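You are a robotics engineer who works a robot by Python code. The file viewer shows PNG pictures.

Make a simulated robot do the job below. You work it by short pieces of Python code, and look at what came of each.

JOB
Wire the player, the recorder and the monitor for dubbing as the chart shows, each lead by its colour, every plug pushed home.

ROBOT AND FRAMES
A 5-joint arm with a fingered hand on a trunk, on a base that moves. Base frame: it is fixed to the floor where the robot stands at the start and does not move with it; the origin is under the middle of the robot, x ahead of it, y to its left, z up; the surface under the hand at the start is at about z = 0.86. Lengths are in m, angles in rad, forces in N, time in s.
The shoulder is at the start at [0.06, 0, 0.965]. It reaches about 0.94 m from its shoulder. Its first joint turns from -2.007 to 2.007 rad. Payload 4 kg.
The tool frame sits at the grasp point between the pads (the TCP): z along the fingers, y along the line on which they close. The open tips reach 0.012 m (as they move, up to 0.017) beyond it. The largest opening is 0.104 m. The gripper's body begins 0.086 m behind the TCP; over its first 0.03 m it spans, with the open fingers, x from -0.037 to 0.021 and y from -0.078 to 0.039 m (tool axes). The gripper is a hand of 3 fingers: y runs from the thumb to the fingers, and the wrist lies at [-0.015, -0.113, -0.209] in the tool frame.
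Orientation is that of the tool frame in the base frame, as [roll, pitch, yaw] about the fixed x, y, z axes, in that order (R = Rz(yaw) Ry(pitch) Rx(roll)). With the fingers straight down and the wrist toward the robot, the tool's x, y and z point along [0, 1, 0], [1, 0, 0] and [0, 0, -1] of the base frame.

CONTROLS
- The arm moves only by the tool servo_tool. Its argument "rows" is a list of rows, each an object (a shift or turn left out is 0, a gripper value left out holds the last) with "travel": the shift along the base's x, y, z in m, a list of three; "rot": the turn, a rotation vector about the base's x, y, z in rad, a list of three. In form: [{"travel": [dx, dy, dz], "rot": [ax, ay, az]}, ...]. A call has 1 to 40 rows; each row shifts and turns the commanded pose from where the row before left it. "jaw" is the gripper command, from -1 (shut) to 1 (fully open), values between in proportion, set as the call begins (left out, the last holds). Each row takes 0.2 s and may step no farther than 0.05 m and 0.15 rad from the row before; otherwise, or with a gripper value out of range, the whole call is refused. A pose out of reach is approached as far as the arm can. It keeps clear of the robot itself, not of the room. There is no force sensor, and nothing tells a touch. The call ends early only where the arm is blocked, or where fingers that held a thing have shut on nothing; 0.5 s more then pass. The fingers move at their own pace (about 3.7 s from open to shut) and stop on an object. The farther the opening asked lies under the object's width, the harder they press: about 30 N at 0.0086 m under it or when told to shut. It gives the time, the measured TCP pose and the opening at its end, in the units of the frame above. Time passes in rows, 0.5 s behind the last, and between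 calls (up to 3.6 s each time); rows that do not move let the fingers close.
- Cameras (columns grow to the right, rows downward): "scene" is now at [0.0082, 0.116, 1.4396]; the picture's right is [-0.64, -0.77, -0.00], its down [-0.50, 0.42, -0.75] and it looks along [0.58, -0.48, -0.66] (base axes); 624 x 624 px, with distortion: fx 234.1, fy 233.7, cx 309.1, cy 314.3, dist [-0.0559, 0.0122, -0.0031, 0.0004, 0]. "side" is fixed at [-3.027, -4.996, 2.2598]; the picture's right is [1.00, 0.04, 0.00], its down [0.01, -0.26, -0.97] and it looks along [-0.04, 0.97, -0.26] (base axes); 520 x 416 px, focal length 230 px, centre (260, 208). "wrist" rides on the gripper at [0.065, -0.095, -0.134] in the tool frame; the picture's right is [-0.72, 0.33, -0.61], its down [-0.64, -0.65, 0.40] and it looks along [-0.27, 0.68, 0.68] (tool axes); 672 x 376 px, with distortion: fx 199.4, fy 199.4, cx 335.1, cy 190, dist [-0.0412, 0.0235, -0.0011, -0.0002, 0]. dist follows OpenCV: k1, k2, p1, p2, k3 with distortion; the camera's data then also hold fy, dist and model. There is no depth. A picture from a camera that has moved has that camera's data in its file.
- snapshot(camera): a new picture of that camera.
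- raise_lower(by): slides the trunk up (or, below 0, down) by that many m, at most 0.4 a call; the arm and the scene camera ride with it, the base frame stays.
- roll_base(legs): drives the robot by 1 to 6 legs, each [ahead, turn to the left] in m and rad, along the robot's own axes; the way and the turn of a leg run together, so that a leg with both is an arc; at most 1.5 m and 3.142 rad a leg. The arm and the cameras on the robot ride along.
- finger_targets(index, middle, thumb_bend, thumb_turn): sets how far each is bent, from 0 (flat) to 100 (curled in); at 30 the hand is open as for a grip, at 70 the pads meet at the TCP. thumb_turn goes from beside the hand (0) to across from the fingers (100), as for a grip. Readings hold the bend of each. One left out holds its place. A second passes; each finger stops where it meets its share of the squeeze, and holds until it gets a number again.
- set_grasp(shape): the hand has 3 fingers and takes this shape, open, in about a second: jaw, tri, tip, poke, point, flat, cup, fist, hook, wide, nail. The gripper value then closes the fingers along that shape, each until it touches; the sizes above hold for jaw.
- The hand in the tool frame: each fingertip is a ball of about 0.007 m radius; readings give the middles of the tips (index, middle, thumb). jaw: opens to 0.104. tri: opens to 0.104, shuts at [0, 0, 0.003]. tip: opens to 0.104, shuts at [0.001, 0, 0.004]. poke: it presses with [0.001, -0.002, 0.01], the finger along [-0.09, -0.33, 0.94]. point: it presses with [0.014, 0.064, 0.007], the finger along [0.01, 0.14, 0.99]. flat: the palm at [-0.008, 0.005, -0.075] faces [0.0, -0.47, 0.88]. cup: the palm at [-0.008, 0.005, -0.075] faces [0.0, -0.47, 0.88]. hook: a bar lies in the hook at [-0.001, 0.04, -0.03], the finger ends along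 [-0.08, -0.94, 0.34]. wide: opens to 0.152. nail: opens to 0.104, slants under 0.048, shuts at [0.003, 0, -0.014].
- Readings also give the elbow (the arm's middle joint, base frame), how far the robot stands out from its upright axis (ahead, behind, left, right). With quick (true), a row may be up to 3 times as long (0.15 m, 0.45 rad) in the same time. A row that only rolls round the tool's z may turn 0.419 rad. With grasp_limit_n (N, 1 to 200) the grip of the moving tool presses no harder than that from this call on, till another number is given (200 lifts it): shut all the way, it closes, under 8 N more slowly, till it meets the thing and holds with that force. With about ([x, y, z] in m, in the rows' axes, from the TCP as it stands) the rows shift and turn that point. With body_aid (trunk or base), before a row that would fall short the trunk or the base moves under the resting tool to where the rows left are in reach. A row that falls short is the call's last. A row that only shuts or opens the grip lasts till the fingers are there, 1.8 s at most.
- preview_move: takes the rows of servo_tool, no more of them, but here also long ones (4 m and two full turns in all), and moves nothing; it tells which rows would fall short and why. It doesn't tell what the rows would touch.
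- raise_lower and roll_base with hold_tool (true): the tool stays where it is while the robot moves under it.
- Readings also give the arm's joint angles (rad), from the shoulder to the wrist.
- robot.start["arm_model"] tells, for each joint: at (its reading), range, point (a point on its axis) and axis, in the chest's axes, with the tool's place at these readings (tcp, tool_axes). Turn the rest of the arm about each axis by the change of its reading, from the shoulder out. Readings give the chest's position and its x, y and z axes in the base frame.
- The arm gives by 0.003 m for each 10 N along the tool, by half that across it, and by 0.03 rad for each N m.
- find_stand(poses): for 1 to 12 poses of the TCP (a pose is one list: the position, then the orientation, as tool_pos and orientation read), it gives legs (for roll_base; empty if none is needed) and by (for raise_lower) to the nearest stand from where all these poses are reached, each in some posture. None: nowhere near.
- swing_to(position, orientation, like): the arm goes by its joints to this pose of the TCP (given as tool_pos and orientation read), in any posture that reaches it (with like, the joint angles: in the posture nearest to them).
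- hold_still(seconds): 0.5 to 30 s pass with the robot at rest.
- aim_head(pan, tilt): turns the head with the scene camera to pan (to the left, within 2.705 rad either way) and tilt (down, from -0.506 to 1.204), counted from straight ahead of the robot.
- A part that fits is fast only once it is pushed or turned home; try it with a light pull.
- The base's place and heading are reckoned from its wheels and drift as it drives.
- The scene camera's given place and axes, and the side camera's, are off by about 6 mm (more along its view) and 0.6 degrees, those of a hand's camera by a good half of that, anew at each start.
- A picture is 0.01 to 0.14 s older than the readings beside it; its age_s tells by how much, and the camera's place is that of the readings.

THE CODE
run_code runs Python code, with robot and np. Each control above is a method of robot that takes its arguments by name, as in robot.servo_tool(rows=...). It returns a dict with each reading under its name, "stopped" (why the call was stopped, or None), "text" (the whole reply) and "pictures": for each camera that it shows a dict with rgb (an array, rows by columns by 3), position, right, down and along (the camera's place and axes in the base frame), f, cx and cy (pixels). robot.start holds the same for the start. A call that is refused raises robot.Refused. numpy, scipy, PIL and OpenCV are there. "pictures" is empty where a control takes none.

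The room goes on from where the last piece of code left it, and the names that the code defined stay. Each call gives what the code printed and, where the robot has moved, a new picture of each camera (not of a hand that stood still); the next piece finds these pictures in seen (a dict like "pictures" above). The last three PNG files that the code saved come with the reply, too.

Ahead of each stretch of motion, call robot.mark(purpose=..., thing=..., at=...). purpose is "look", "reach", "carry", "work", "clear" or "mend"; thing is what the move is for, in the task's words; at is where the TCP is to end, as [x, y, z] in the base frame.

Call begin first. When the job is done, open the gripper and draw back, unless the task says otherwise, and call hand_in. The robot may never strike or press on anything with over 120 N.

Request:
begin()

```text
The code runs in /workdir/runs/start0.
time: 0.0
tool_pos: [0.3046, -0.5735, 1.2022]
orientation: [-3.141, -0.004, 0.373]
gripper_width: 0.1034
shape: jaw
bend: [30.0, 30.0, 30.0, 97.0]
fingertips: [[0.006, 0.0584, 0.0027], [-0.0105, 0.0595, 0.0044], [-0.0001, -0.0588, 0.0023]]
joint angles: [1.192, 0.496, 0.0, 0.696, 0.0, 1.304, 0.007]
elbow: [0.1348, -0.1798, 1.2452]
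trunk travel left (down, up): [-0.478, 0.512]
robot x, y, heading: [0.0017, 0.002, 0.001]
stands out: [0.342, 0.286, 0.326, 0.652]
chest position: [-0.0006, -0.0007, 0.9656]
chest axes: [[1.0, 0.0, 0.0], [0.0, 1.0, 0.0001], [0.0, -0.0001, 1.0]]
head pan, tilt: [-0.695, 0.716]
at 0 s; pictures: scene, wrist, side
```

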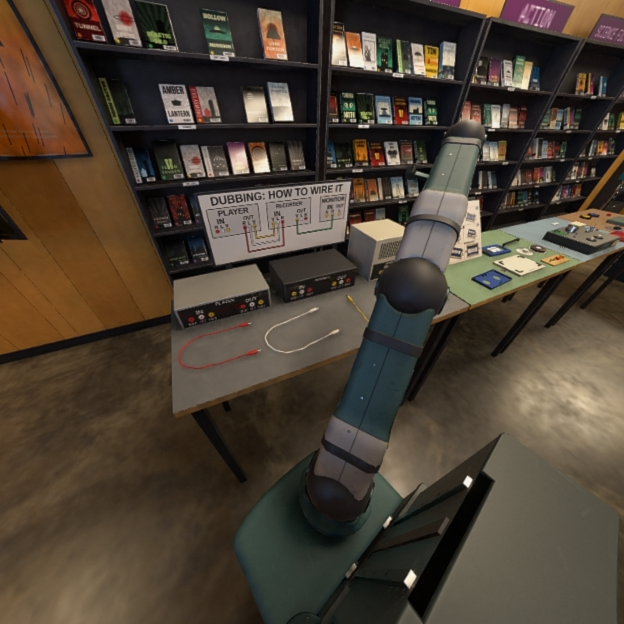

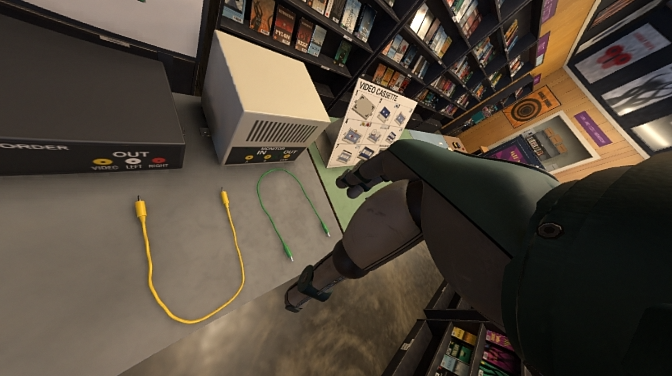

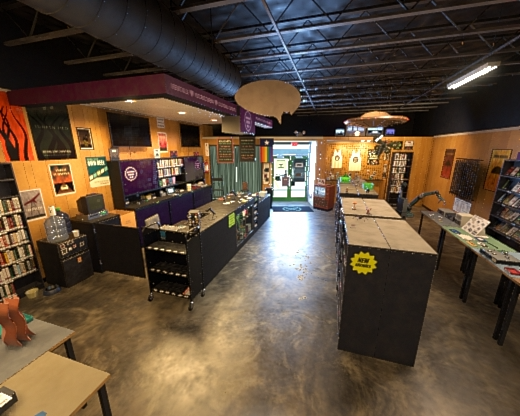

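```python
import cv2, json
from PIL import Image
S=robot.start
print({k:v for k,v in S.items() if k not in('pictures','text')})
for c,p in S['pictures'].items():
    print(c,{k:v for k,v in p.items() if k!='rgb'}, p['rgb'].shape)
def crop(p,box,s,name):
    im=Image.fromarray(p['rgb']).crop(box)
    im=im.resize((int(im.width*s),int(im.height*s)),Image.LANCZOS); im.save(name)
crop(S['pictures']['scene'],(185,170,365,275),7,'a.png')
crop(S['pictures']['scene'],(160,210,420,420),5,'b.png')
crop(S['pictures']['wrist'],(0,100,350,340),4,'c.png')
```

```text
{'stopped': None, 'time': 0.0, 'tool_pos': [0.3046, -0.5735, 1.2022], 'orientation': [-3.141, -0.004, 0.373], 'gripper_width': 0.1034, 'shape': 'jaw', 'bend': [30.0, 30.0, 30.0, 97.0], 'fingertips': [[0.006, 0.0584, 0.0027], [-0.0105, 0.0595, 0.0044], [-0.0001, -0.0588, 0.0023]], 'joint angles': [1.192, 0.496, 0.0, 0.696, 0.0, 1.304, 0.007], 'elbow': [0.1348, -0.1798, 1.2452], 'trunk travel left (down, up)': [-0.478, 0.512], 'robot x, y, heading': [0.0017, 0.002, 0.001], 'stands out': [0.342, 0.286, 0.326, 0.652], 'chest position': [-0.0006, -0.0007, 0.9656], 'chest axes': [[1.0, 0.0, 0.0], [0.0, 1.0, 0.0001], [0.0, -0.0001, 1.0]], 'head pan, tilt': [-0.695, 0.716], 'arm_model': {'at': [1.19206, 0.49498, 0.0, 0.69726, 0.0, 1.30359, 0.00663], 'range': [[-1.95477, 1.95477], [-0.31416, 2.70526], [0.0, 0.0], [0.03491, 2.56563], [0.0, 0.0], [-2.00713, 2.00713], [-3.00197, 3.00197]], 'point': [[0.06, 0.0001, -0.0999], [0.06, 0.0001, 0.0001], [0.0779, -0.0449, 0.0897], [0.1318, -0.1803, 0.281], [0.1656, -0.2654, 0.3576], [0.2485, -0.4736, 0.4468], [0.2641, -0.5127, 0.3909]], 'axis': [[0.0, -0.0001, -1.0], [0.9291, 0.3698, 0.0], [0.0, 0.0, 0.0], [0.9291, 0.3698, 0.0], [0.0, 0.0, 0.0], [0.9291, 0.3698, 0.0], [0.2225, -0.5592, -0.7986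]], 'slides': [False, False, False, False, False, False, False], 'tcp': [0.3047, -0.5734, 0.2376], 'tool_axes': [[0.931, 0.3649, 0.0039], [0.3649, -0.9311, 0.0001], [0.0037, 0.0014, -1.0]]}}
scene {'position': array([0.0082, 0.116 , 1.4396]), 'right': array([-6.397e-01, -7.687e-01, -1.000e-04]), 'down': array([-0.5045,  0.4199, -0.7545]), 'along': array([ 0.5799, -0.4826, -0.6563]), 'f': 234.1, 'cx': 309.1, 'cy': 314.3, 'fy': 233.7, 'dist': array([-0.0559,  0.0122, -0.0031,  0.0004,  0.    ]), 'model': 'radial', 'age_s': 0.024} (624, 624, 3)
wrist {'position': array([ 0.3308, -0.4621,  1.3366]), 'right': array([-0.5529, -0.5677,  0.61  ]), 'down': array([-0.8333,  0.375 , -0.4062]), 'along': array([ 0.0018, -0.7329, -0.6804]), 'f': 199.4, 'cx': 335.1, 'cy': 190.0, 'fy': 199.4, 'dist': array([-0.0412,  0.0235, -0.0011, -0.0002,  0.    ]), 'model': 'radial', 'age_s': 0.024} (376, 672, 3)
side {'position': array([-3.027 , -4.996 ,  2.2598]), 'right': array([0.9993, 0.0364, 0.    ]), 'down': array([ 0.0093, -0.2565, -0.9665]), 'along': array([-0.0352,  0.9659, -0.2566]), 'f': 230.4, 'cx': 260.0, 'cy': 208.0, 'age_s': 0.073} (416, 520, 3)
at 0 s; pictures: a.png, b.png, c.png
```

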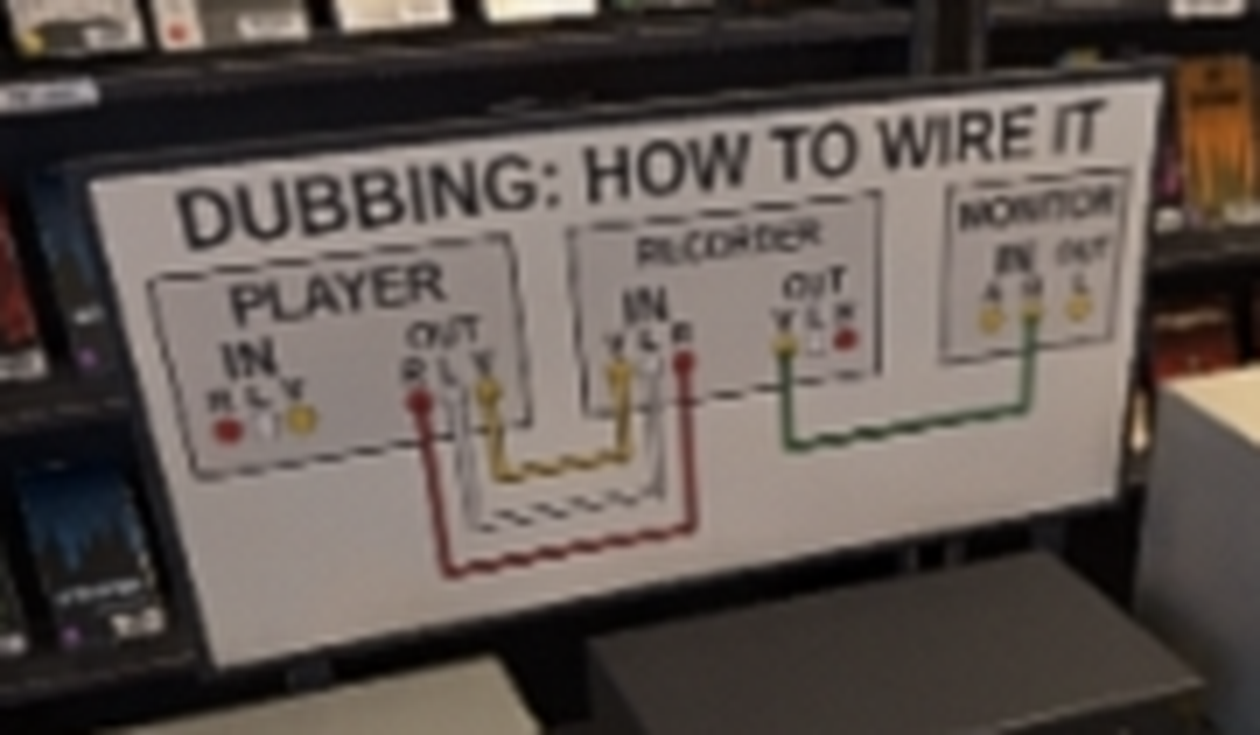

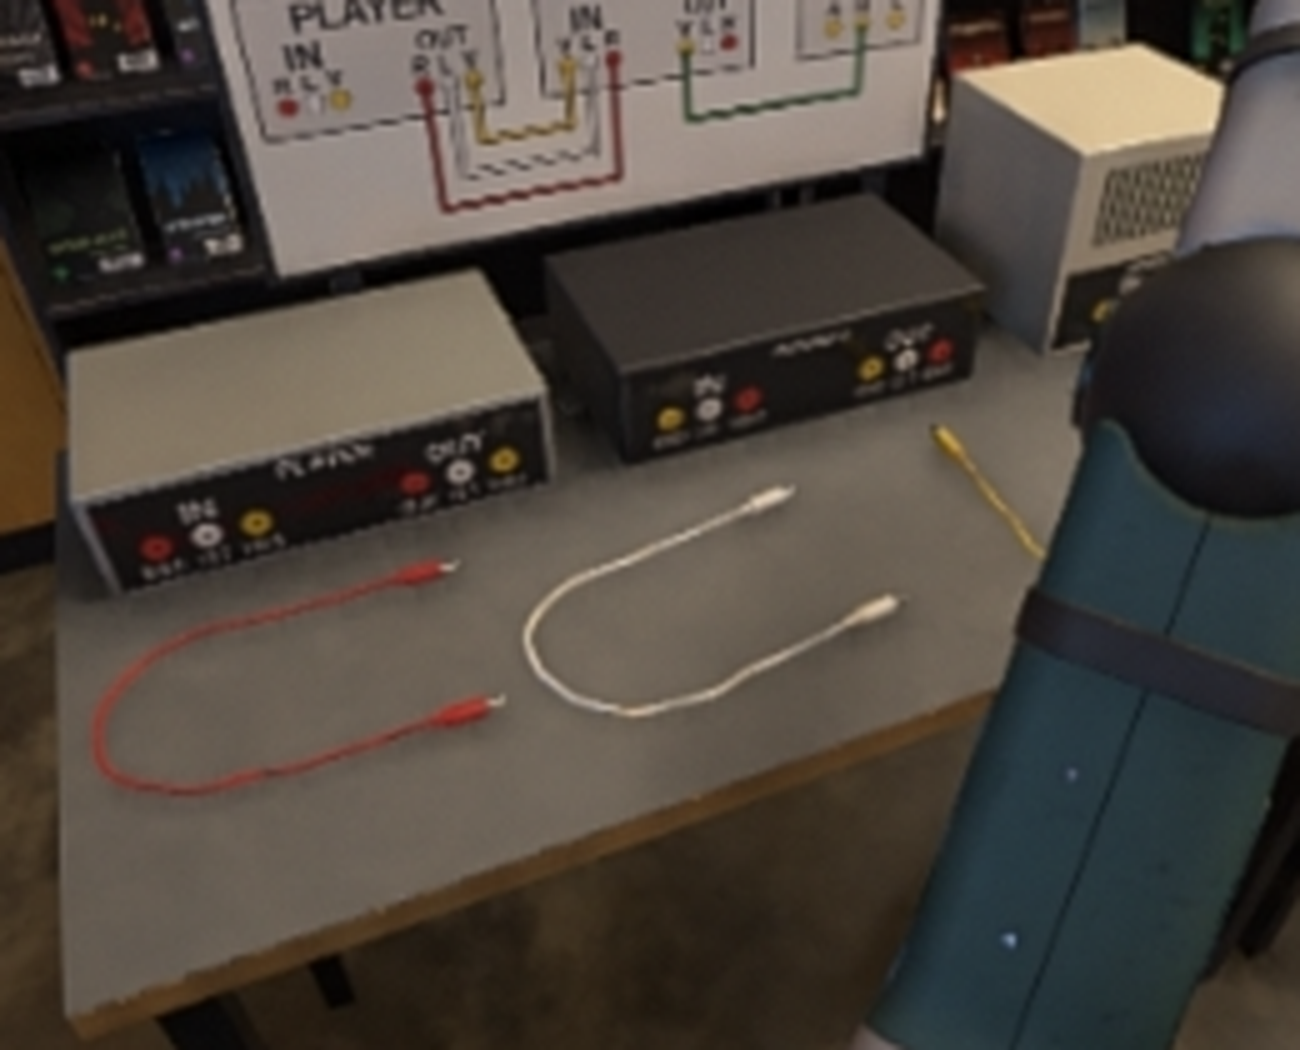

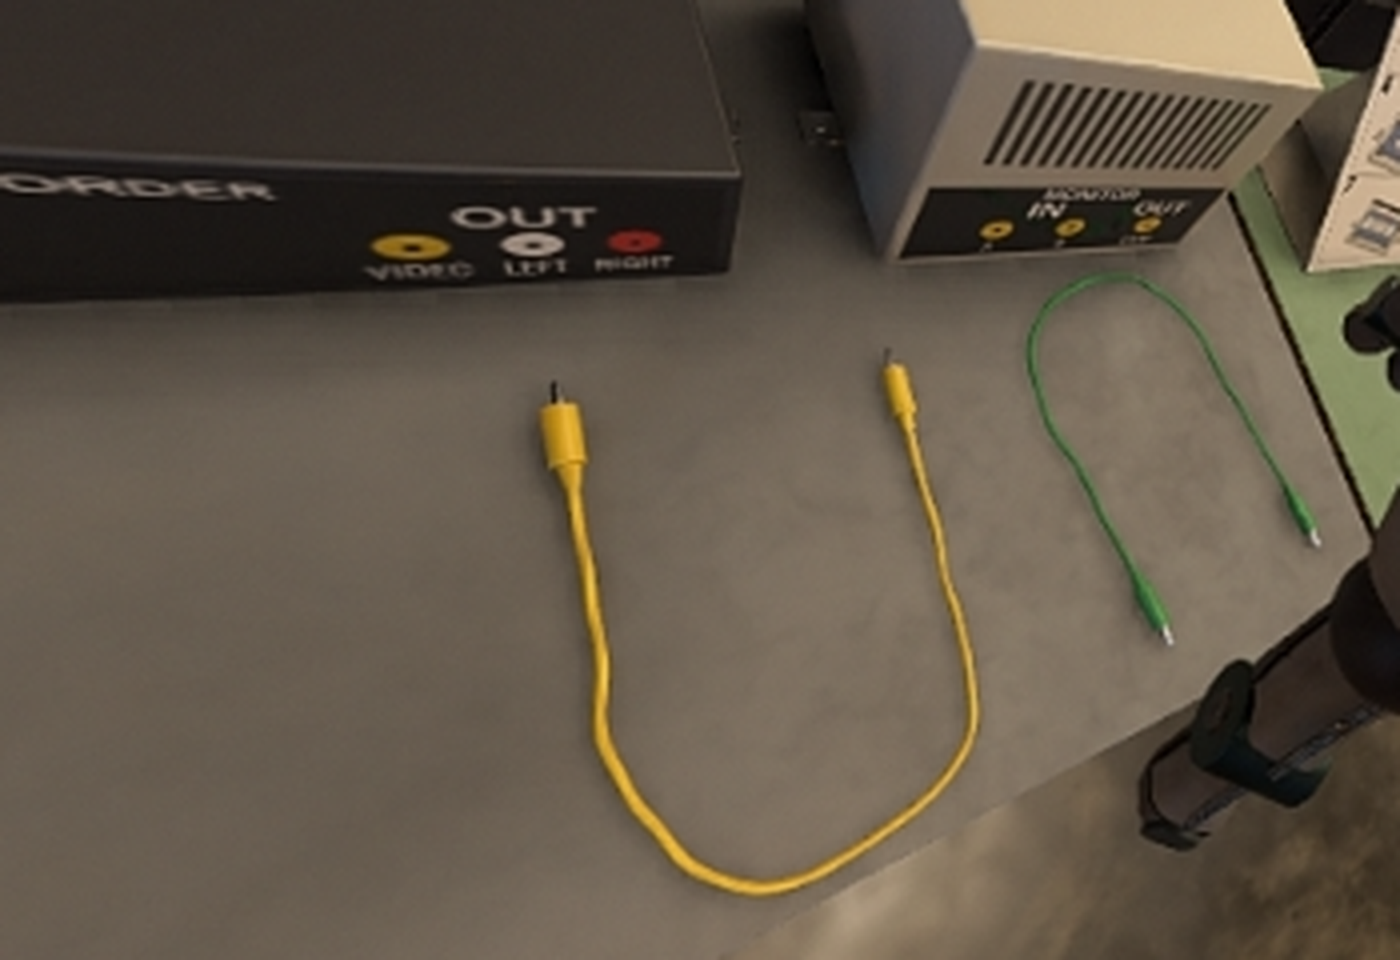

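```python
from scipy.spatial.transform import Rotation as Rot
def KD(p):
    K=np.array([[p['f'],0,p['cx']],[0,p.get('fy',p['f']),p['cy']],[0,0,1.]]); D=np.array(p.get('dist',np.zeros(5)),float); return K,D
def RC(p): return np.array([p['right'],p['down'],p['along']],float)
def proj(p,X):
    K,D=KD(p); X=np.atleast_2d(np.array(X,float)); c=(X-p['position'])@RC(p).T
    x=c[:,0]/c[:,2]; y=c[:,1]/c[:,2]; r2=x*x+y*y
    k=1+D[0]*r2+D[1]*r2*r2
    xd=x*k+2*D[2]*x*y+D[3]*(r2+2*x*x); yd=y*k+D[2]*(r2+2*y*y)+2*D[3]*x*y
    uv=np.stack([K[0,0]*xd+K[0,2],K[1,1]*yd+K[1,2]],1); uv[c[:,2]<=0]=-1e4
    return uv
def ray(p,uv):
    K,D=KD(p); u=cv2.undistortPointsIter(np.array(uv,float).reshape(-1,1,2),K,D,None,None,(3,100,1e-10)).reshape(-1,2)
    d=np.c_[u,np.ones(len(u))]@RC(p); return d/np.linalg.norm(d,axis=1,keepdims=True)
def onz(p,uv,z):
    d=ray(p,uv); t=(z-p['position'][2])/d[:,2]; return p['position']+d*t[:,None]
def tri(obs):
    A=np.zeros((3,3));b=np.zeros(3)
    for p,uv in obs:
        d=ray(p,uv)[0]; M=np.eye(3)-np.outer(d,d); A+=M;b+=M@p['position']
    X=np.linalg.solve(A,b); return X,[np.round(proj(p,X)[0]-uv,2) for p,uv in obs]
def topview(p,x0,x1,y0,y1,z,res,name,grid=0.1):
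    xs=np.arange(x1,x0,-res); ys=np.arange(y1,y0,-res)
    Y,X=np.meshgrid(ys,xs); uv=proj(p,np.c_[X.ravel(),Y.ravel(),np.full(X.size,z)]).reshape(*X.shape,2).astype(np.float32)
    im=cv2.remap(p['rgb'],uv[...,0],uv[...,1],cv2.INTER_CUBIC)
    for x in np.arange(np.ceil(x0/grid)*grid,x1,grid):
        r=int(round((x1-x)/res)); cv2.line(im,(0,r),(im.shape[1],r),(0,200,255),1); cv2.putText(im,'%.2f'%x,(2,r-2),0,0.4,(0,255,255))
    for y in np.arange(np.ceil(y0/grid)*grid,y1,grid):
        c=int(round((y1-y)/res)); cv2.line(im,(c,0),(c,im.shape[0]),(0,200,255),1); cv2.putText(im,'%.2f'%y,(c+2,12),0,0.4,(0,255,255))
    Image.fromarray(im).save(name)
np.set_printoptions(precision=4,suppress=True)
sc0=S['pictures']['scene']; wr0=S['pictures']['wrist']
topview(sc0,0.0,1.1,-1.2,0.2,0.86,0.001,'a.png')
topview(wr0,0.0,1.1,-1.2,0.2,0.86,0.001,'b.png')
def cp(box,s,u,v): return (box[0]+(u)/s-0.5,box[1]+(v)/s-0.5)
B=(160,210);C=(0,100)
for a,b in [((871,368),(411,246)),((906,358),(533,244)),((940,350),(635,242)),((947,441),(563,435)),((984,287),(740,175)),((1083,155),(975,44))]:
    print(tri([(sc0,cp(B,5,*a)),(wr0,cp(C,4,*b))]))
```

```text
(array([ 0.5895, -0.5024,  0.8852]), [array([-0.37, -0.29]), array([1.38, 0.98])])
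(array([ 0.5805, -0.5361,  0.8856]), [array([-0.3 , -0.23]), array([0.94, 0.72])])
(array([ 0.5721, -0.5702,  0.8838]), [array([-0.3, -0.2]), array([0.79, 0.64])])
(array([ 0.5031, -0.511 ,  0.852 ]), [array([-0.13, -0.08]), array([0.41, 0.23])])
(array([ 0.5665, -0.6104,  0.9347]), [array([-0.48, -0.32]), array([1.14, 1.08])])
(array([ 0.5498, -0.6945,  1.0368]), [array([-0.69, -0.4 ]), array([1.32, 1.59])])
at 0 s; pictures: a.png, b.png
```

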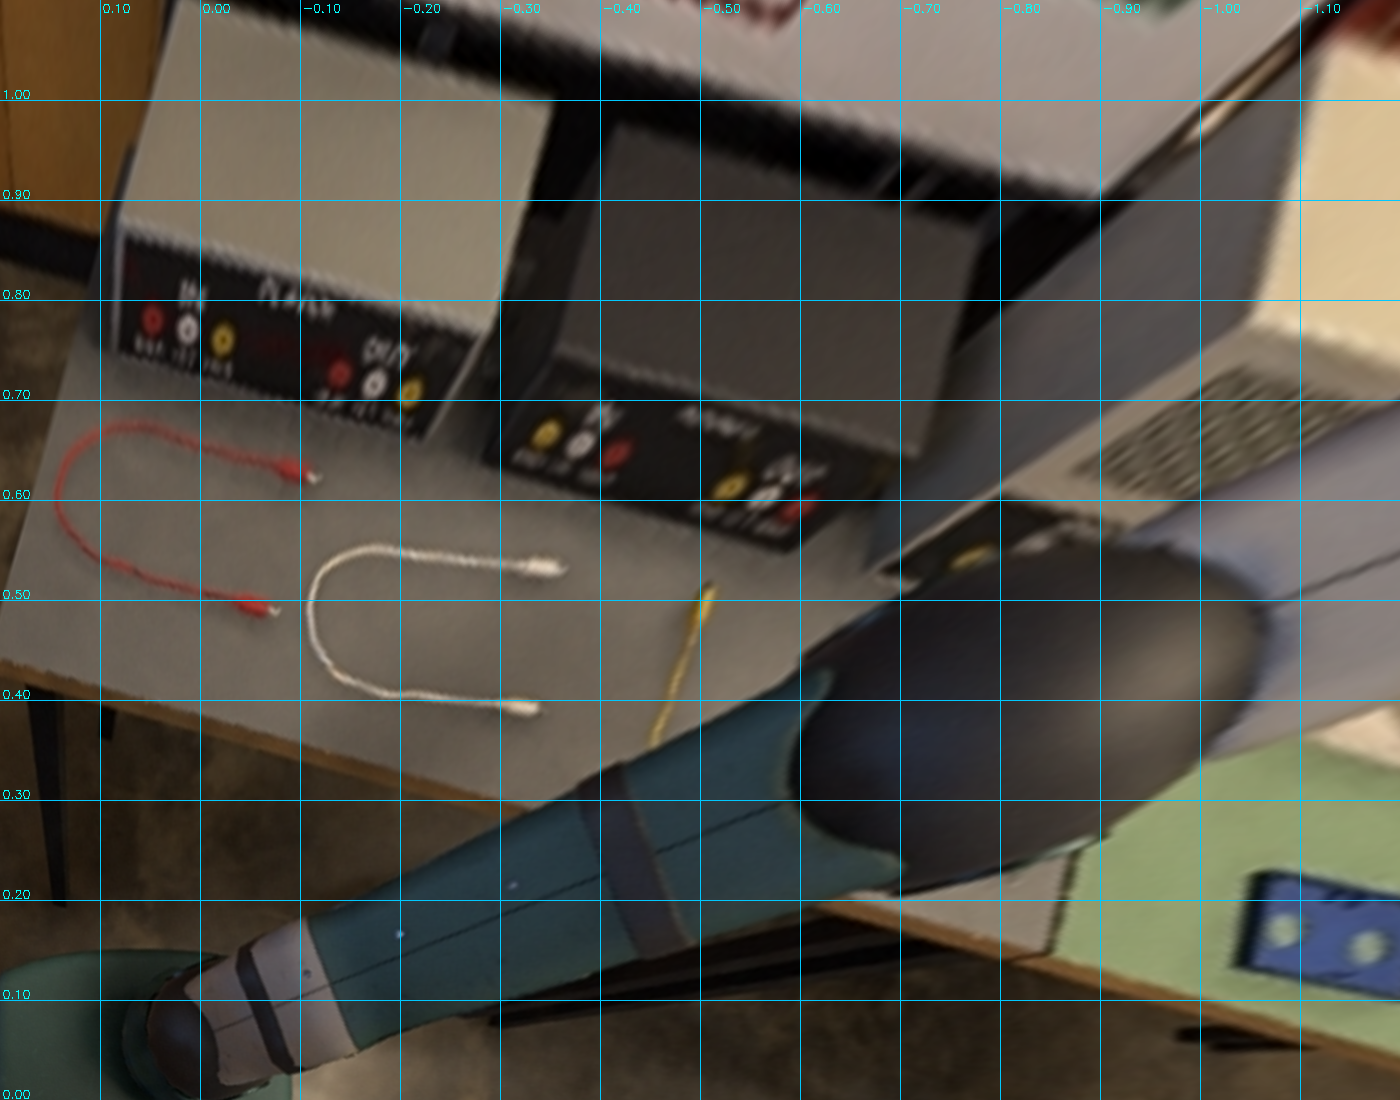

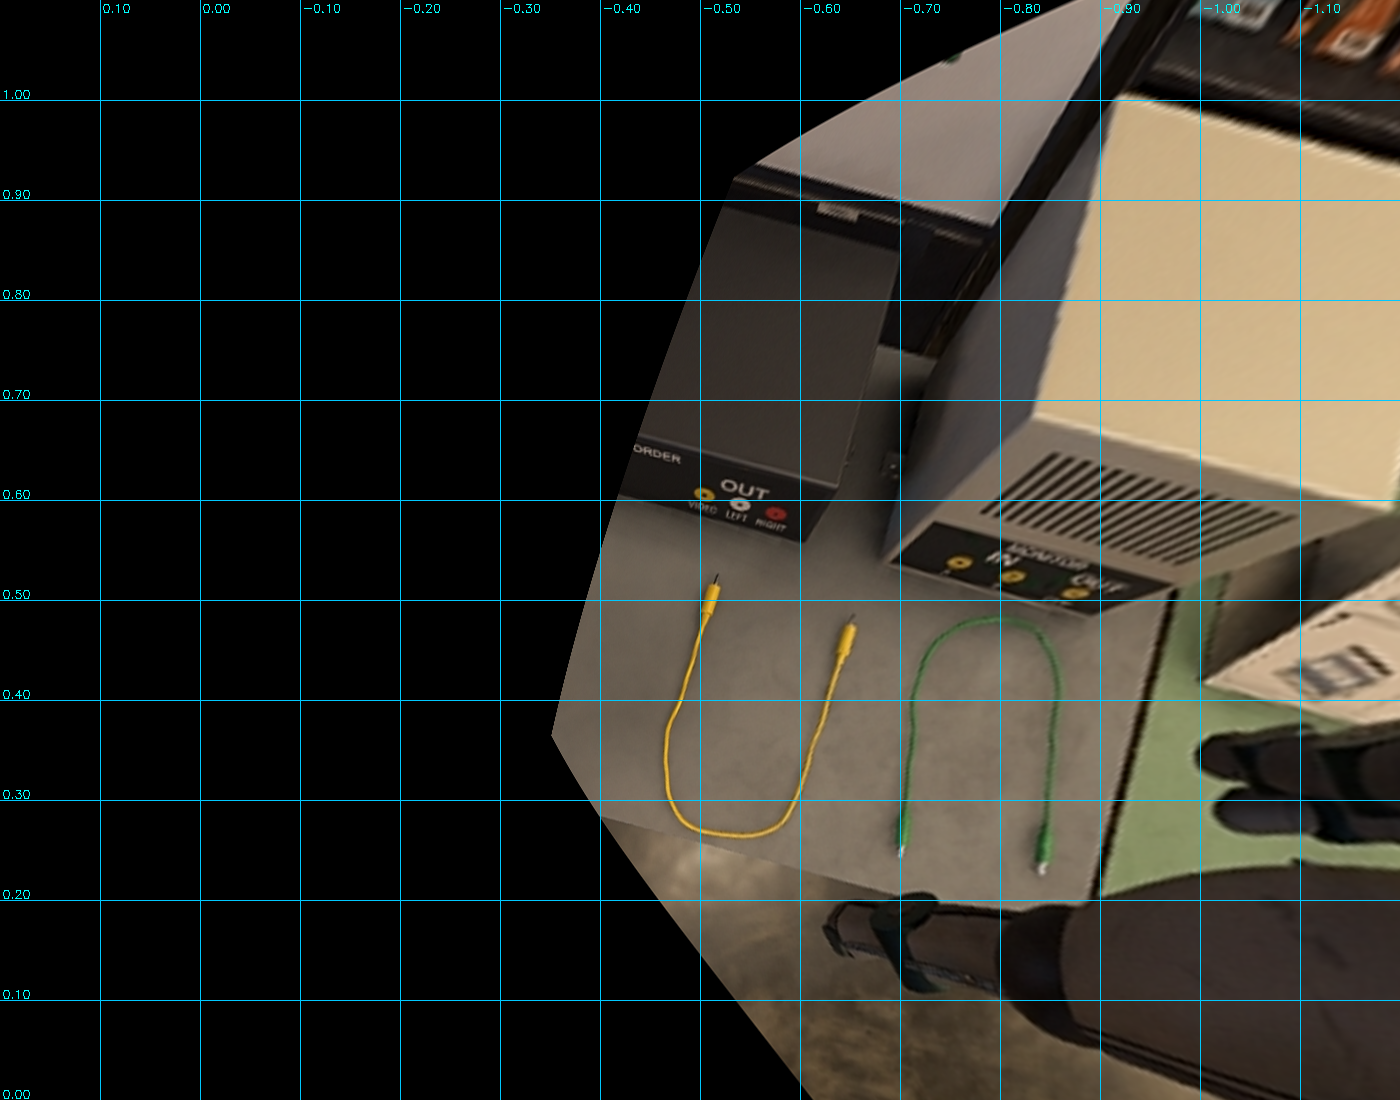

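```python
crop(wr0,(270,120,470,330),6,'a.png')
crop(sc0,(150,300,520,624),3.5,'b.png')
crop(sc0,(390,110,510,270),7,'c.png')
TH=np.radians(-15); nv=np.array([np.cos(TH),np.sin(TH),0]); lv=np.array([-np.sin(TH),np.cos(TH),0]); up=np.array([0,0,1.])
def nl(X): X=np.atleast_2d(X); return np.c_[X@nv,X@lv,X[:,2]]
print(nl(onz(sc0,[(242,481),(411,400),(228,410),(495,355),(520,327)],0)))
print(nl(onz(sc0,[(174,413),(300,371),(468,306)],0.85)))
AM=S['arm_model']
def Rrpy(o): return Rot.from_euler('xyz',o).as_matrix()
print(Rrpy(S['orientation']), np.array(AM['tool_axes']))
R0=Rrpy(S['orientation']); p0=np.array(S['tool_pos'])
print((wr0['position']-p0)@R0, RC(wr0)@R0)
r=robot.snapshot(camera='wrist'); print(r['text']); print(np.abs(r['pictures']['wrist']['rgb'].astype(int)-wr0['rgb']).mean(), r.keys())
```

```text
[[ 0.4132  0.3013  0.    ]
 [ 0.4003 -0.8298  0.    ]
 [ 0.8427  0.2913  0.    ]
 [ 0.3985 -1.7205  0.    ]
 [ 0.5052 -2.2489  0.    ]]
[[ 0.3808  0.3202  0.85  ]
 [ 0.368  -0.0356  0.85  ]
 [ 0.3659 -0.781   0.85  ]]
[[ 0.9312  0.3644  0.0035]
 [ 0.3644 -0.9312  0.002 ]
 [ 0.004  -0.0006 -1.    ]] [[ 0.931   0.3649  0.0039]
 [ 0.3649 -0.9311  0.0001]
 [ 0.0037  0.0014 -1.    ]]
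[ 0.0655 -0.0943 -0.1341] [[-0.7193  0.3268 -0.6131]
 [-0.641  -0.6526  0.404 ]
 [-0.2681  0.6836  0.6789]]
taken
8.962608968676124 dict_keys(['stopped', 'text', 'taken', 'pictures'])
at 0 s; pictures: a.png, b.png, c.png
```

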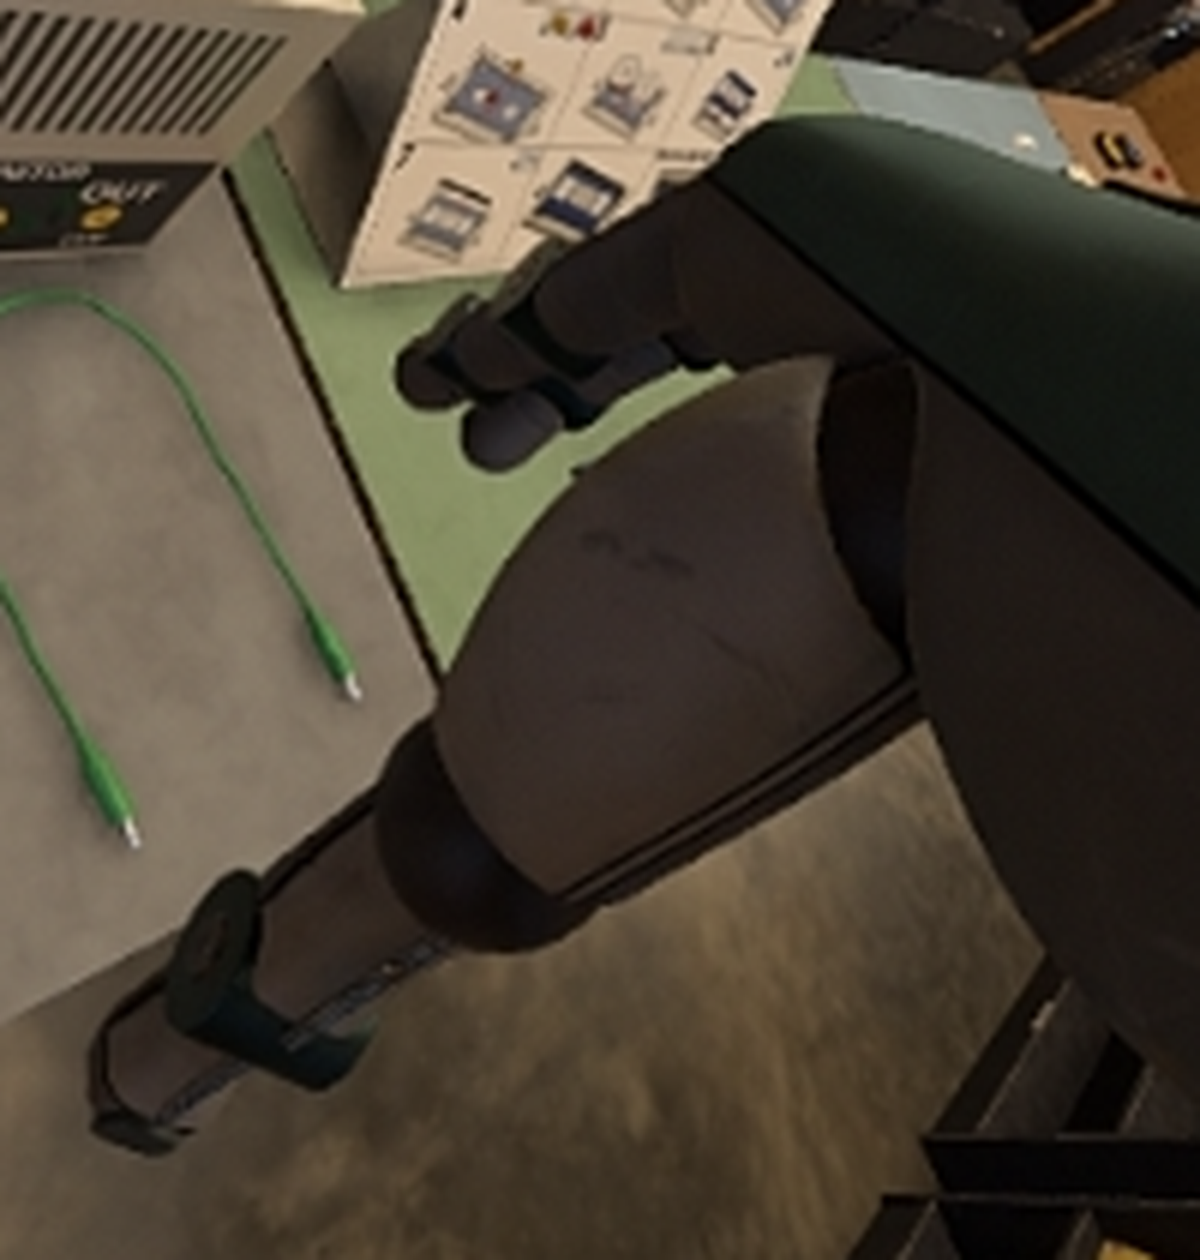

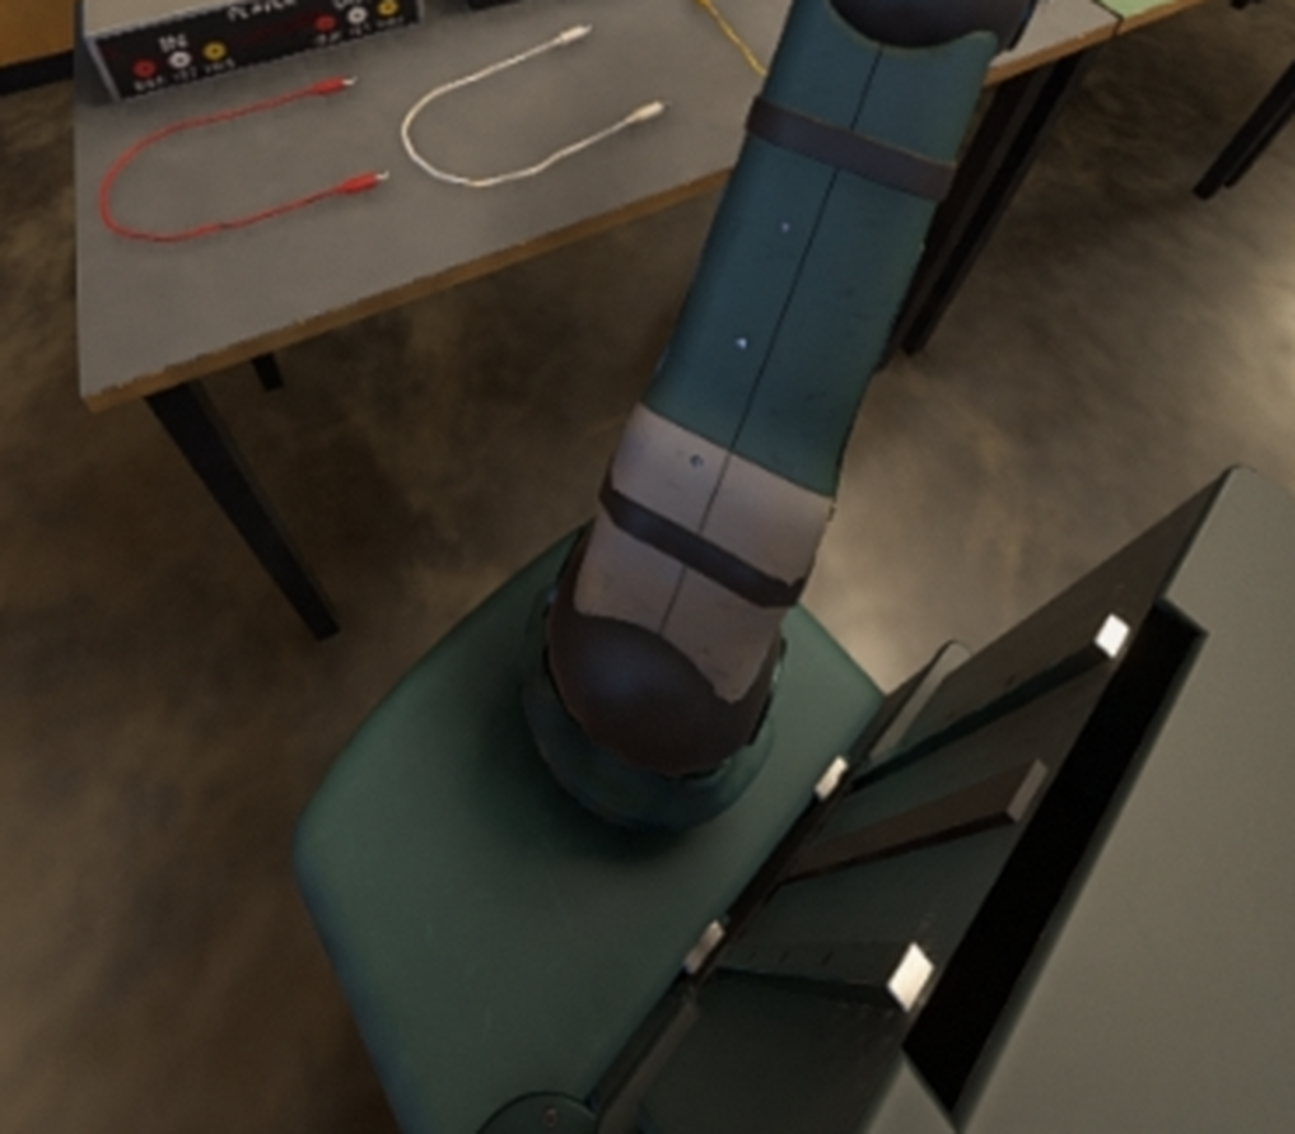

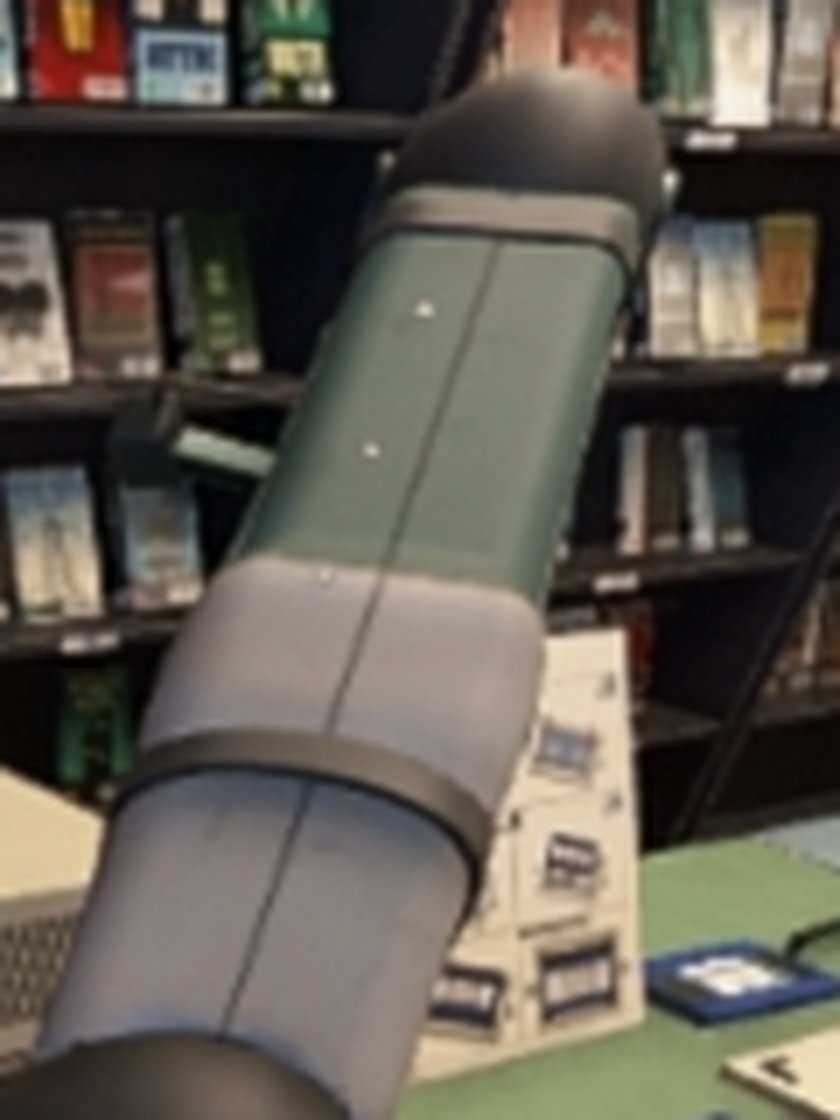

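```python
from scipy.optimize import least_squares
JI=[0,1,3,5,6]
q_at=np.array(AM['at'])[JI]; JP=np.array(AM['point'])[JI]; JA=np.array(AM['axis'])[JI]; JA/=np.linalg.norm(JA,axis=1,keepdims=True); JR=np.array(AM['range'])[JI]
T_p=np.array(AM['tcp']); T_R=Rot.from_matrix(np.array(AM['tool_axes']).T).as_matrix()
def rv(v): return Rot.from_rotvec(v).as_matrix()
def unit(v): v=np.array(v,float); return v/np.linalg.norm(v)
ST={}
LOG=[]
def upd(r,tag=''):
    if 'tool_pos' in r:
        ST['p']=np.array(r['tool_pos']); ST['R']=Rrpy(r['orientation']); ST['q']=np.array(r['joint angles'])[JI]
        ST['cp']=np.array(r['chest position']); ST['cR']=Rot.from_matrix(np.array(r['chest axes']).T).as_matrix(); ST['r']=r
        ST['tips']=np.array(r['fingertips']); ST['w']=r['gripper_width']; ST['base']=np.array(r['robot x, y, heading'])
    return r
upd(S)
def fk(q,ch=None):
    cp_,cR=ch if ch is not None else (ST['cp'],ST['cR'])
    p=T_p.copy();R=T_R.copy()
    for i in range(4,-1,-1):
        M=rv(JA[i]*(q[i]-q_at[i])); p=JP[i]+M@(p-JP[i]); R=M@R
    return cp_+cR@p,cR@R
def ik_res(fun,q0,ch=None):
    s=least_squares(lambda q:fun(*fk(q,ch)),np.clip(q0,JR[:,0]+1e-3,JR[:,1]-1e-3),bounds=(JR[:,0],JR[:,1]),xtol=1e-10,ftol=1e-12)
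    return s.x,np.abs(s.fun).max()
def ik_grasp(pos,d,hand,q0,ct=np.zeros(3),phi=0,ch=None):
    # hand=-1: plug tip along -x (fingers left); +1: tip along +x (fingers right)
    y=-hand*np.cross(up,unit([d[0],d[1],0]))*np.cos(phi)-up*np.sin(phi)
    return ik_res(lambda p,R:np.r_[p+R@ct-pos,0.3*(R[:,1]-y)],q0,ch)
def ik_axis(pos,d,ct,dt,q0,ch=None):
    return ik_res(lambda p,R:np.r_[p+R@ct-pos,0.3*(R@dt-d)],q0,ch)
def ik_pr(pos,pitch,roll,q0,ct=np.zeros(3),ch=None):
    f=lambda q:np.r_[(lambda p,R:p+R@ct)(*fk(q,ch))-pos,0.3*(q[1]+q[2]+q[3]-pitch),0.3*(q[4]-roll)]
    s=least_squares(f,np.clip(q0,JR[:,0]+1e-3,JR[:,1]-1e-3),bounds=(JR[:,0],JR[:,1])); return s.x,np.abs(s.fun).max()
def descr(q,d,ch=None):
    p,R=fk(q,ch); return 'q=%s beta=%.1f phi=%.1f cam=%s'%(np.round(q,3),np.degrees(np.arcsin(R[:,2]@d)),np.degrees(np.arcsin(-R[2,1])),nl(p+R@np.array([.065,-.095,-.134]))[0])
print(fk(ST['q']),ST['p'])
W1=onz(sc0,[cp(B,5,770,497)],0.857)[0]; W1b=onz(sc0,[cp(B,5,700,526)],0.857)[0]; dW1=unit(W1-W1b); print(W1,dW1)
for h in (0,0.05,0.12):
    q,e=ik_grasp(W1+up*h,dW1,-1,np.array([0.6,0.8,1.2,0.5,0.5])); print(e,descr(q,dW1))
s2=r['pictures']['wrist']; print(s2['rgb'].mean(),wr0['rgb'].mean())
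Image.fromarray(s2['rgb']).resize((1344,752),Image.LANCZOS).save('a.png')
```

```text
(array([ 0.3042, -0.5743,  1.203 ]), array([[ 0.9311,  0.3647,  0.0038],
       [ 0.3647, -0.9311,  0.0017],
       [ 0.0042, -0.0002, -1.    ]])) [ 0.3046 -0.5735  1.2022]
[ 0.5367 -0.3461  0.857 ] [-0.122  -0.9925  0.    ]
6.741434825141029e-15 q=[ 0.612  0.401  1.9    0.09  -0.63 ] beta=23.7 phi=0.0 cam=[ 0.4981 -0.0964  0.9536]
1.3322676295501878e-14 q=[ 0.612  0.323  1.853  0.215 -0.63 ] beta=23.7 phi=0.0 cam=[ 0.4981 -0.0964  1.0036]
4.513215418916371e-12 q=[ 0.612  0.241  1.753  0.397 -0.63 ] beta=23.7 phi=0.0 cam=[ 0.4981 -0.0964  1.0736]
72.95938212386018 63.999992084599796
at 0 s; pictures: a.png
```

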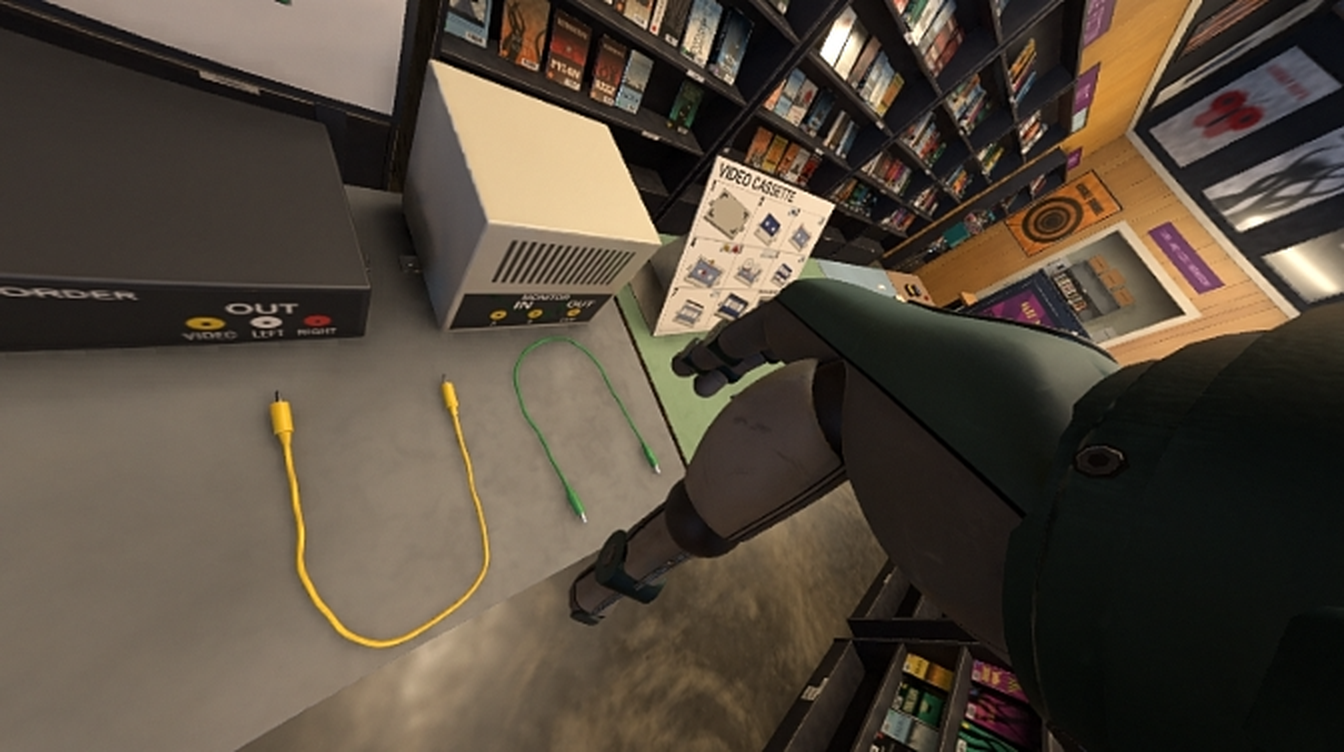

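```python
PICS=[]
def keep(r,tag):
    upd(r)
    pics=r.get('pictures') or {}
    if 'wrist' not in pics: pics=dict(pics); pics['wrist']=robot.snapshot(camera='wrist')['pictures']['wrist']
    if 'scene' not in pics: pics['scene']=robot.snapshot(camera='scene')['pictures']['scene']
    PICS.append(dict(tag=tag,w=pics['wrist'],s=pics['scene'],p=ST['p'].copy(),R=ST['R'].copy(),q=ST['q'].copy(),tips=ST['tips'].copy(),base=ST['base'].copy(),cp=ST['cp'].copy(),cR=ST['cR'].copy(),width=ST['w']))
    print('[%d %s] t=%.1f stopped=%s p=%s q=%s w=%.4f bend=%s tips=%s cp=%s'%(len(PICS)-1,tag,r['time'],r['stopped'],ST['p'],ST['q'],ST['w'],r['bend'],r['fingertips'],ST['cp']))
keep(S,'start')
def rows_from_qs(qs):
    P=[fk(q) for q in qs]; rows=[]
    for (p0,R0),(p1,R1) in zip(P[:-1],P[1:]):
        rows.append(dict(travel=[float(x) for x in p1-p0],rot=[float(x) for x in Rot.from_matrix(R1@R0.T).as_rotvec()]))
    return rows
def path_q(qa,qb,step=0.035,rstep=0.11,bump=None,ct=np.zeros(3),nmin=1,ease=True):
    pa,Ra=fk(qa);pb,Rb=fk(qb); pa=pa+Ra@ct; pb=pb+Rb@ct
    n=nmin
    while True:
        qs=[qa]
        for i in range(1,n+1):
            t=i/n; s=(0.5*t+0.5*(3*t*t-2*t**3)) if ease else t
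            pos=pa+(pb-pa)*s+(np.array(bump)*np.sin(np.pi*s) if bump is not None else 0)
            qi=qa+(qb-qa)*s
            q,e=ik_pr(pos,qi[1:4].sum(),qi[4],qs[-1],ct); assert e<1e-4,('unreach',i,n,e); qs.append(q)
        rows=rows_from_qs(qs)
        m=max(max(np.linalg.norm(r['travel'])/step,np.linalg.norm(r['rot'])/rstep) for r in rows)
        if m<=1: return qs
        n=max(n+1,int(n*m))
def run(qs,tag,**kw):
    r=robot.servo_tool(rows=rows_from_qs(qs),**kw); keep(r,tag)
    print('   q err',ST['q']-qs[-1]); 
    if r['stopped']: print(r['text'])
    return r
def jaw_of(w): return float(np.clip(2*w/0.104-1,-1,1))
q1,e=ik_grasp(W1+up*0.13,dW1,-1,np.array([0.6,0.3,1.8,0.4,-0.6]))
qs=path_q(ST['q'],q1,step=0.045)
print(len(qs)); print(robot.preview_move(rows=rows_from_qs(qs))['text'])
robot.mark(purpose='reach',thing='white lead, first plug',at=[float(x) for x in W1])
r=upd(robot.set_grasp(shape='tip')); print(r['text'])
r=run(qs,'W1 high',jaw=jaw_of(0.045)); print(r['text'])
```

```text
[0 start] t=0.0 stopped=None p=[ 0.3046 -0.5735  1.2022] q=[1.192 0.496 0.696 1.304 0.007] w=0.1034 bend=[30.0, 30.0, 30.0, 97.0] tips=[[0.006, 0.0584, 0.0027], [-0.0105, 0.0595, 0.0044], [-0.0001, -0.0588, 0.0023]] cp=[-0.0006 -0.0007  0.9656]
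15
every row is in reach
fingertips at the last pose, as now bent (base frame): [[0.595, -0.348, 0.982], [0.594, -0.364, 0.988], [0.478, -0.339, 0.985]]
time: 0.9
tool_pos: [0.3046, -0.5735, 1.2023]
orientation: [-3.141, -0.004, 0.373]
gripper_width: 0.1028
shape: tip
bend: [31.0, 90.0, 30.0, 97.0]
fingertips: [[0.0014, 0.0571, 0.0033], [-0.0089, -0.0038, -0.0414], [-0.0001, -0.0588, 0.0023]]
joint angles: [1.192, 0.496, 0.0, 0.698, 0.0, 1.304, 0.007]
elbow: [0.1348, -0.1798, 1.2452]
trunk travel left (down, up): [-0.478, 0.512]
robot x, y, heading: [0.0017, 0.002, 0.001]
stands out: [0.342, 0.286, 0.326, 0.638]
chest position: [-0.0006, -0.0007, 0.9656]
chest axes: [[1.0, 0.0, 0.0], [0.0, 1.0, 0.0001], [0.0, -0.0001, 1.0]]
head pan, tilt: [-0.695, 0.716]
[1 W1 high] t=4.2 stopped=None p=[ 0.5362 -0.3455  0.9877] q=[ 0.613  0.229  1.74   0.421 -0.632] w=0.0453 bend=[52.0, 93.0, 52.0, 100.0] tips=[[0.0005, 0.0301, 0.004], [-0.0091, -0.0048, -0.0467], [0.0005, -0.0309, 0.0024]] cp=[-0.0006 -0.0006  0.9657]
   q err [ 0.001  -0.0033  0.0044 -0.0023 -0.0024]
time: 4.2
tool_pos: [0.5362, -0.3455, 0.9877]
orientation: [3.138, 0.415, 1.446]
gripper_width: 0.0453
shape: tip
bend: [52.0, 93.0, 52.0, 100.0]
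fingertips: [[0.0005, 0.0301, 0.004], [-0.0091, -0.0048, -0.0467], [0.0005, -0.0309, 0.0024]]
joint angles: [0.613, 0.229, 0.0, 1.74, 0.0, 0.421, -0.632]
elbow: [0.1541, -0.0649, 1.2873]
joints allow a turn about the tool's z of: [0.0, 0.0]
trunk travel left (down, up): [-0.478, 0.512]
robot x, y, heading: [0.0017, 0.002, 0.001]
stands out: [0.591, 0.286, 0.326, 0.362]
chest position: [-0.0006, -0.0006, 0.9657]
chest axes: [[1.0, 0.0, 0.0], [0.0, 1.0, 0.0], [0.0, 0.0, 1.0]]
head pan, tilt: [-0.695, 0.716]
at 4 s; pictures: scene, wrist, side
```

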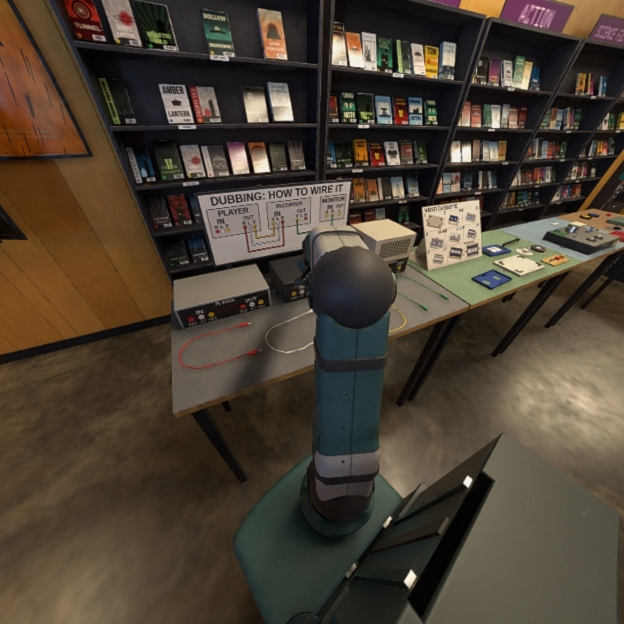

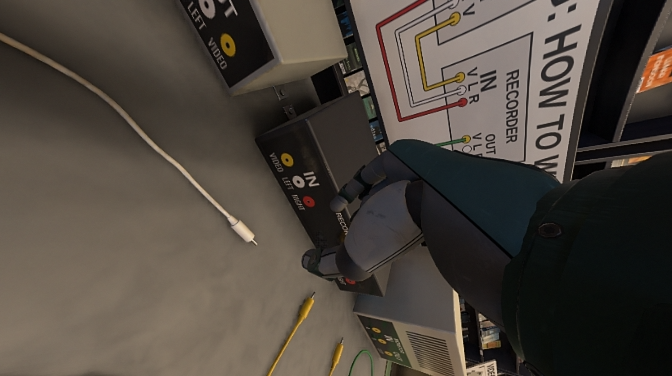

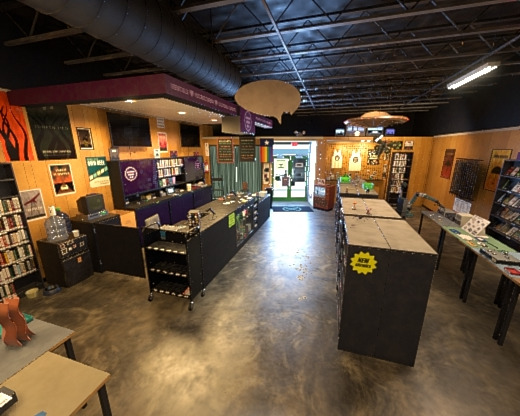

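```python
def zoom(p,c,h,s,name,marks=(),gamma=1.0,grid=10):
    if np.isscalar(h): h=(h,h)
    x0=int(round(c[0]-h[0]));y0=int(round(c[1]-h[1]))
    M=np.array([[s,0,-x0*s],[0,s,-y0*s]],float)
    src=(255*(p['rgb']/255.)**gamma).astype(np.uint8)
    im=cv2.warpAffine(src,M,(2*h[0]*s,2*h[1]*s),flags=cv2.INTER_CUBIC)
    for x in range(-(-x0//grid)*grid,x0+2*h[0],grid):
        cv2.line(im,((x-x0)*s,0),((x-x0)*s,8),(0,255,255),1); cv2.putText(im,str(x),((x-x0)*s+2,20),0,0.4,(0,255,255))
    for y in range(-(-y0//grid)*grid,y0+2*h[1],grid):
        cv2.line(im,(0,(y-y0)*s),(8,(y-y0)*s),(0,255,255),1); cv2.putText(im,str(y),(10,(y-y0)*s+4),0,0.4,(0,255,255))
    for m in marks: cv2.circle(im,(int(round((m[0]-x0)*s)),int(round((m[1]-y0)*s))),1,(0,255,255),-1)
    if name: Image.fromarray(im).save(name); print(name,'origin',x0,y0,'scale',s)
    return im
w1=PICS[1]['w']; w0=PICS[0]['w']
zoom(w1,(290,240),(80,100),6,'a.png',marks=proj(w1,ST['p']+np.r_[ST['tips'],[[x,0,0.004] for x in np.arange(-0.03,0.031,0.01)]]@ST['R'].T),gamma=0.8)
zoom(w1,(240,230),(25,25),20,'b.png')
```

```text
a.png origin 210 140 scale 6
b.png origin 215 205 scale 20
at 4 s; pictures: a.png, b.png
```

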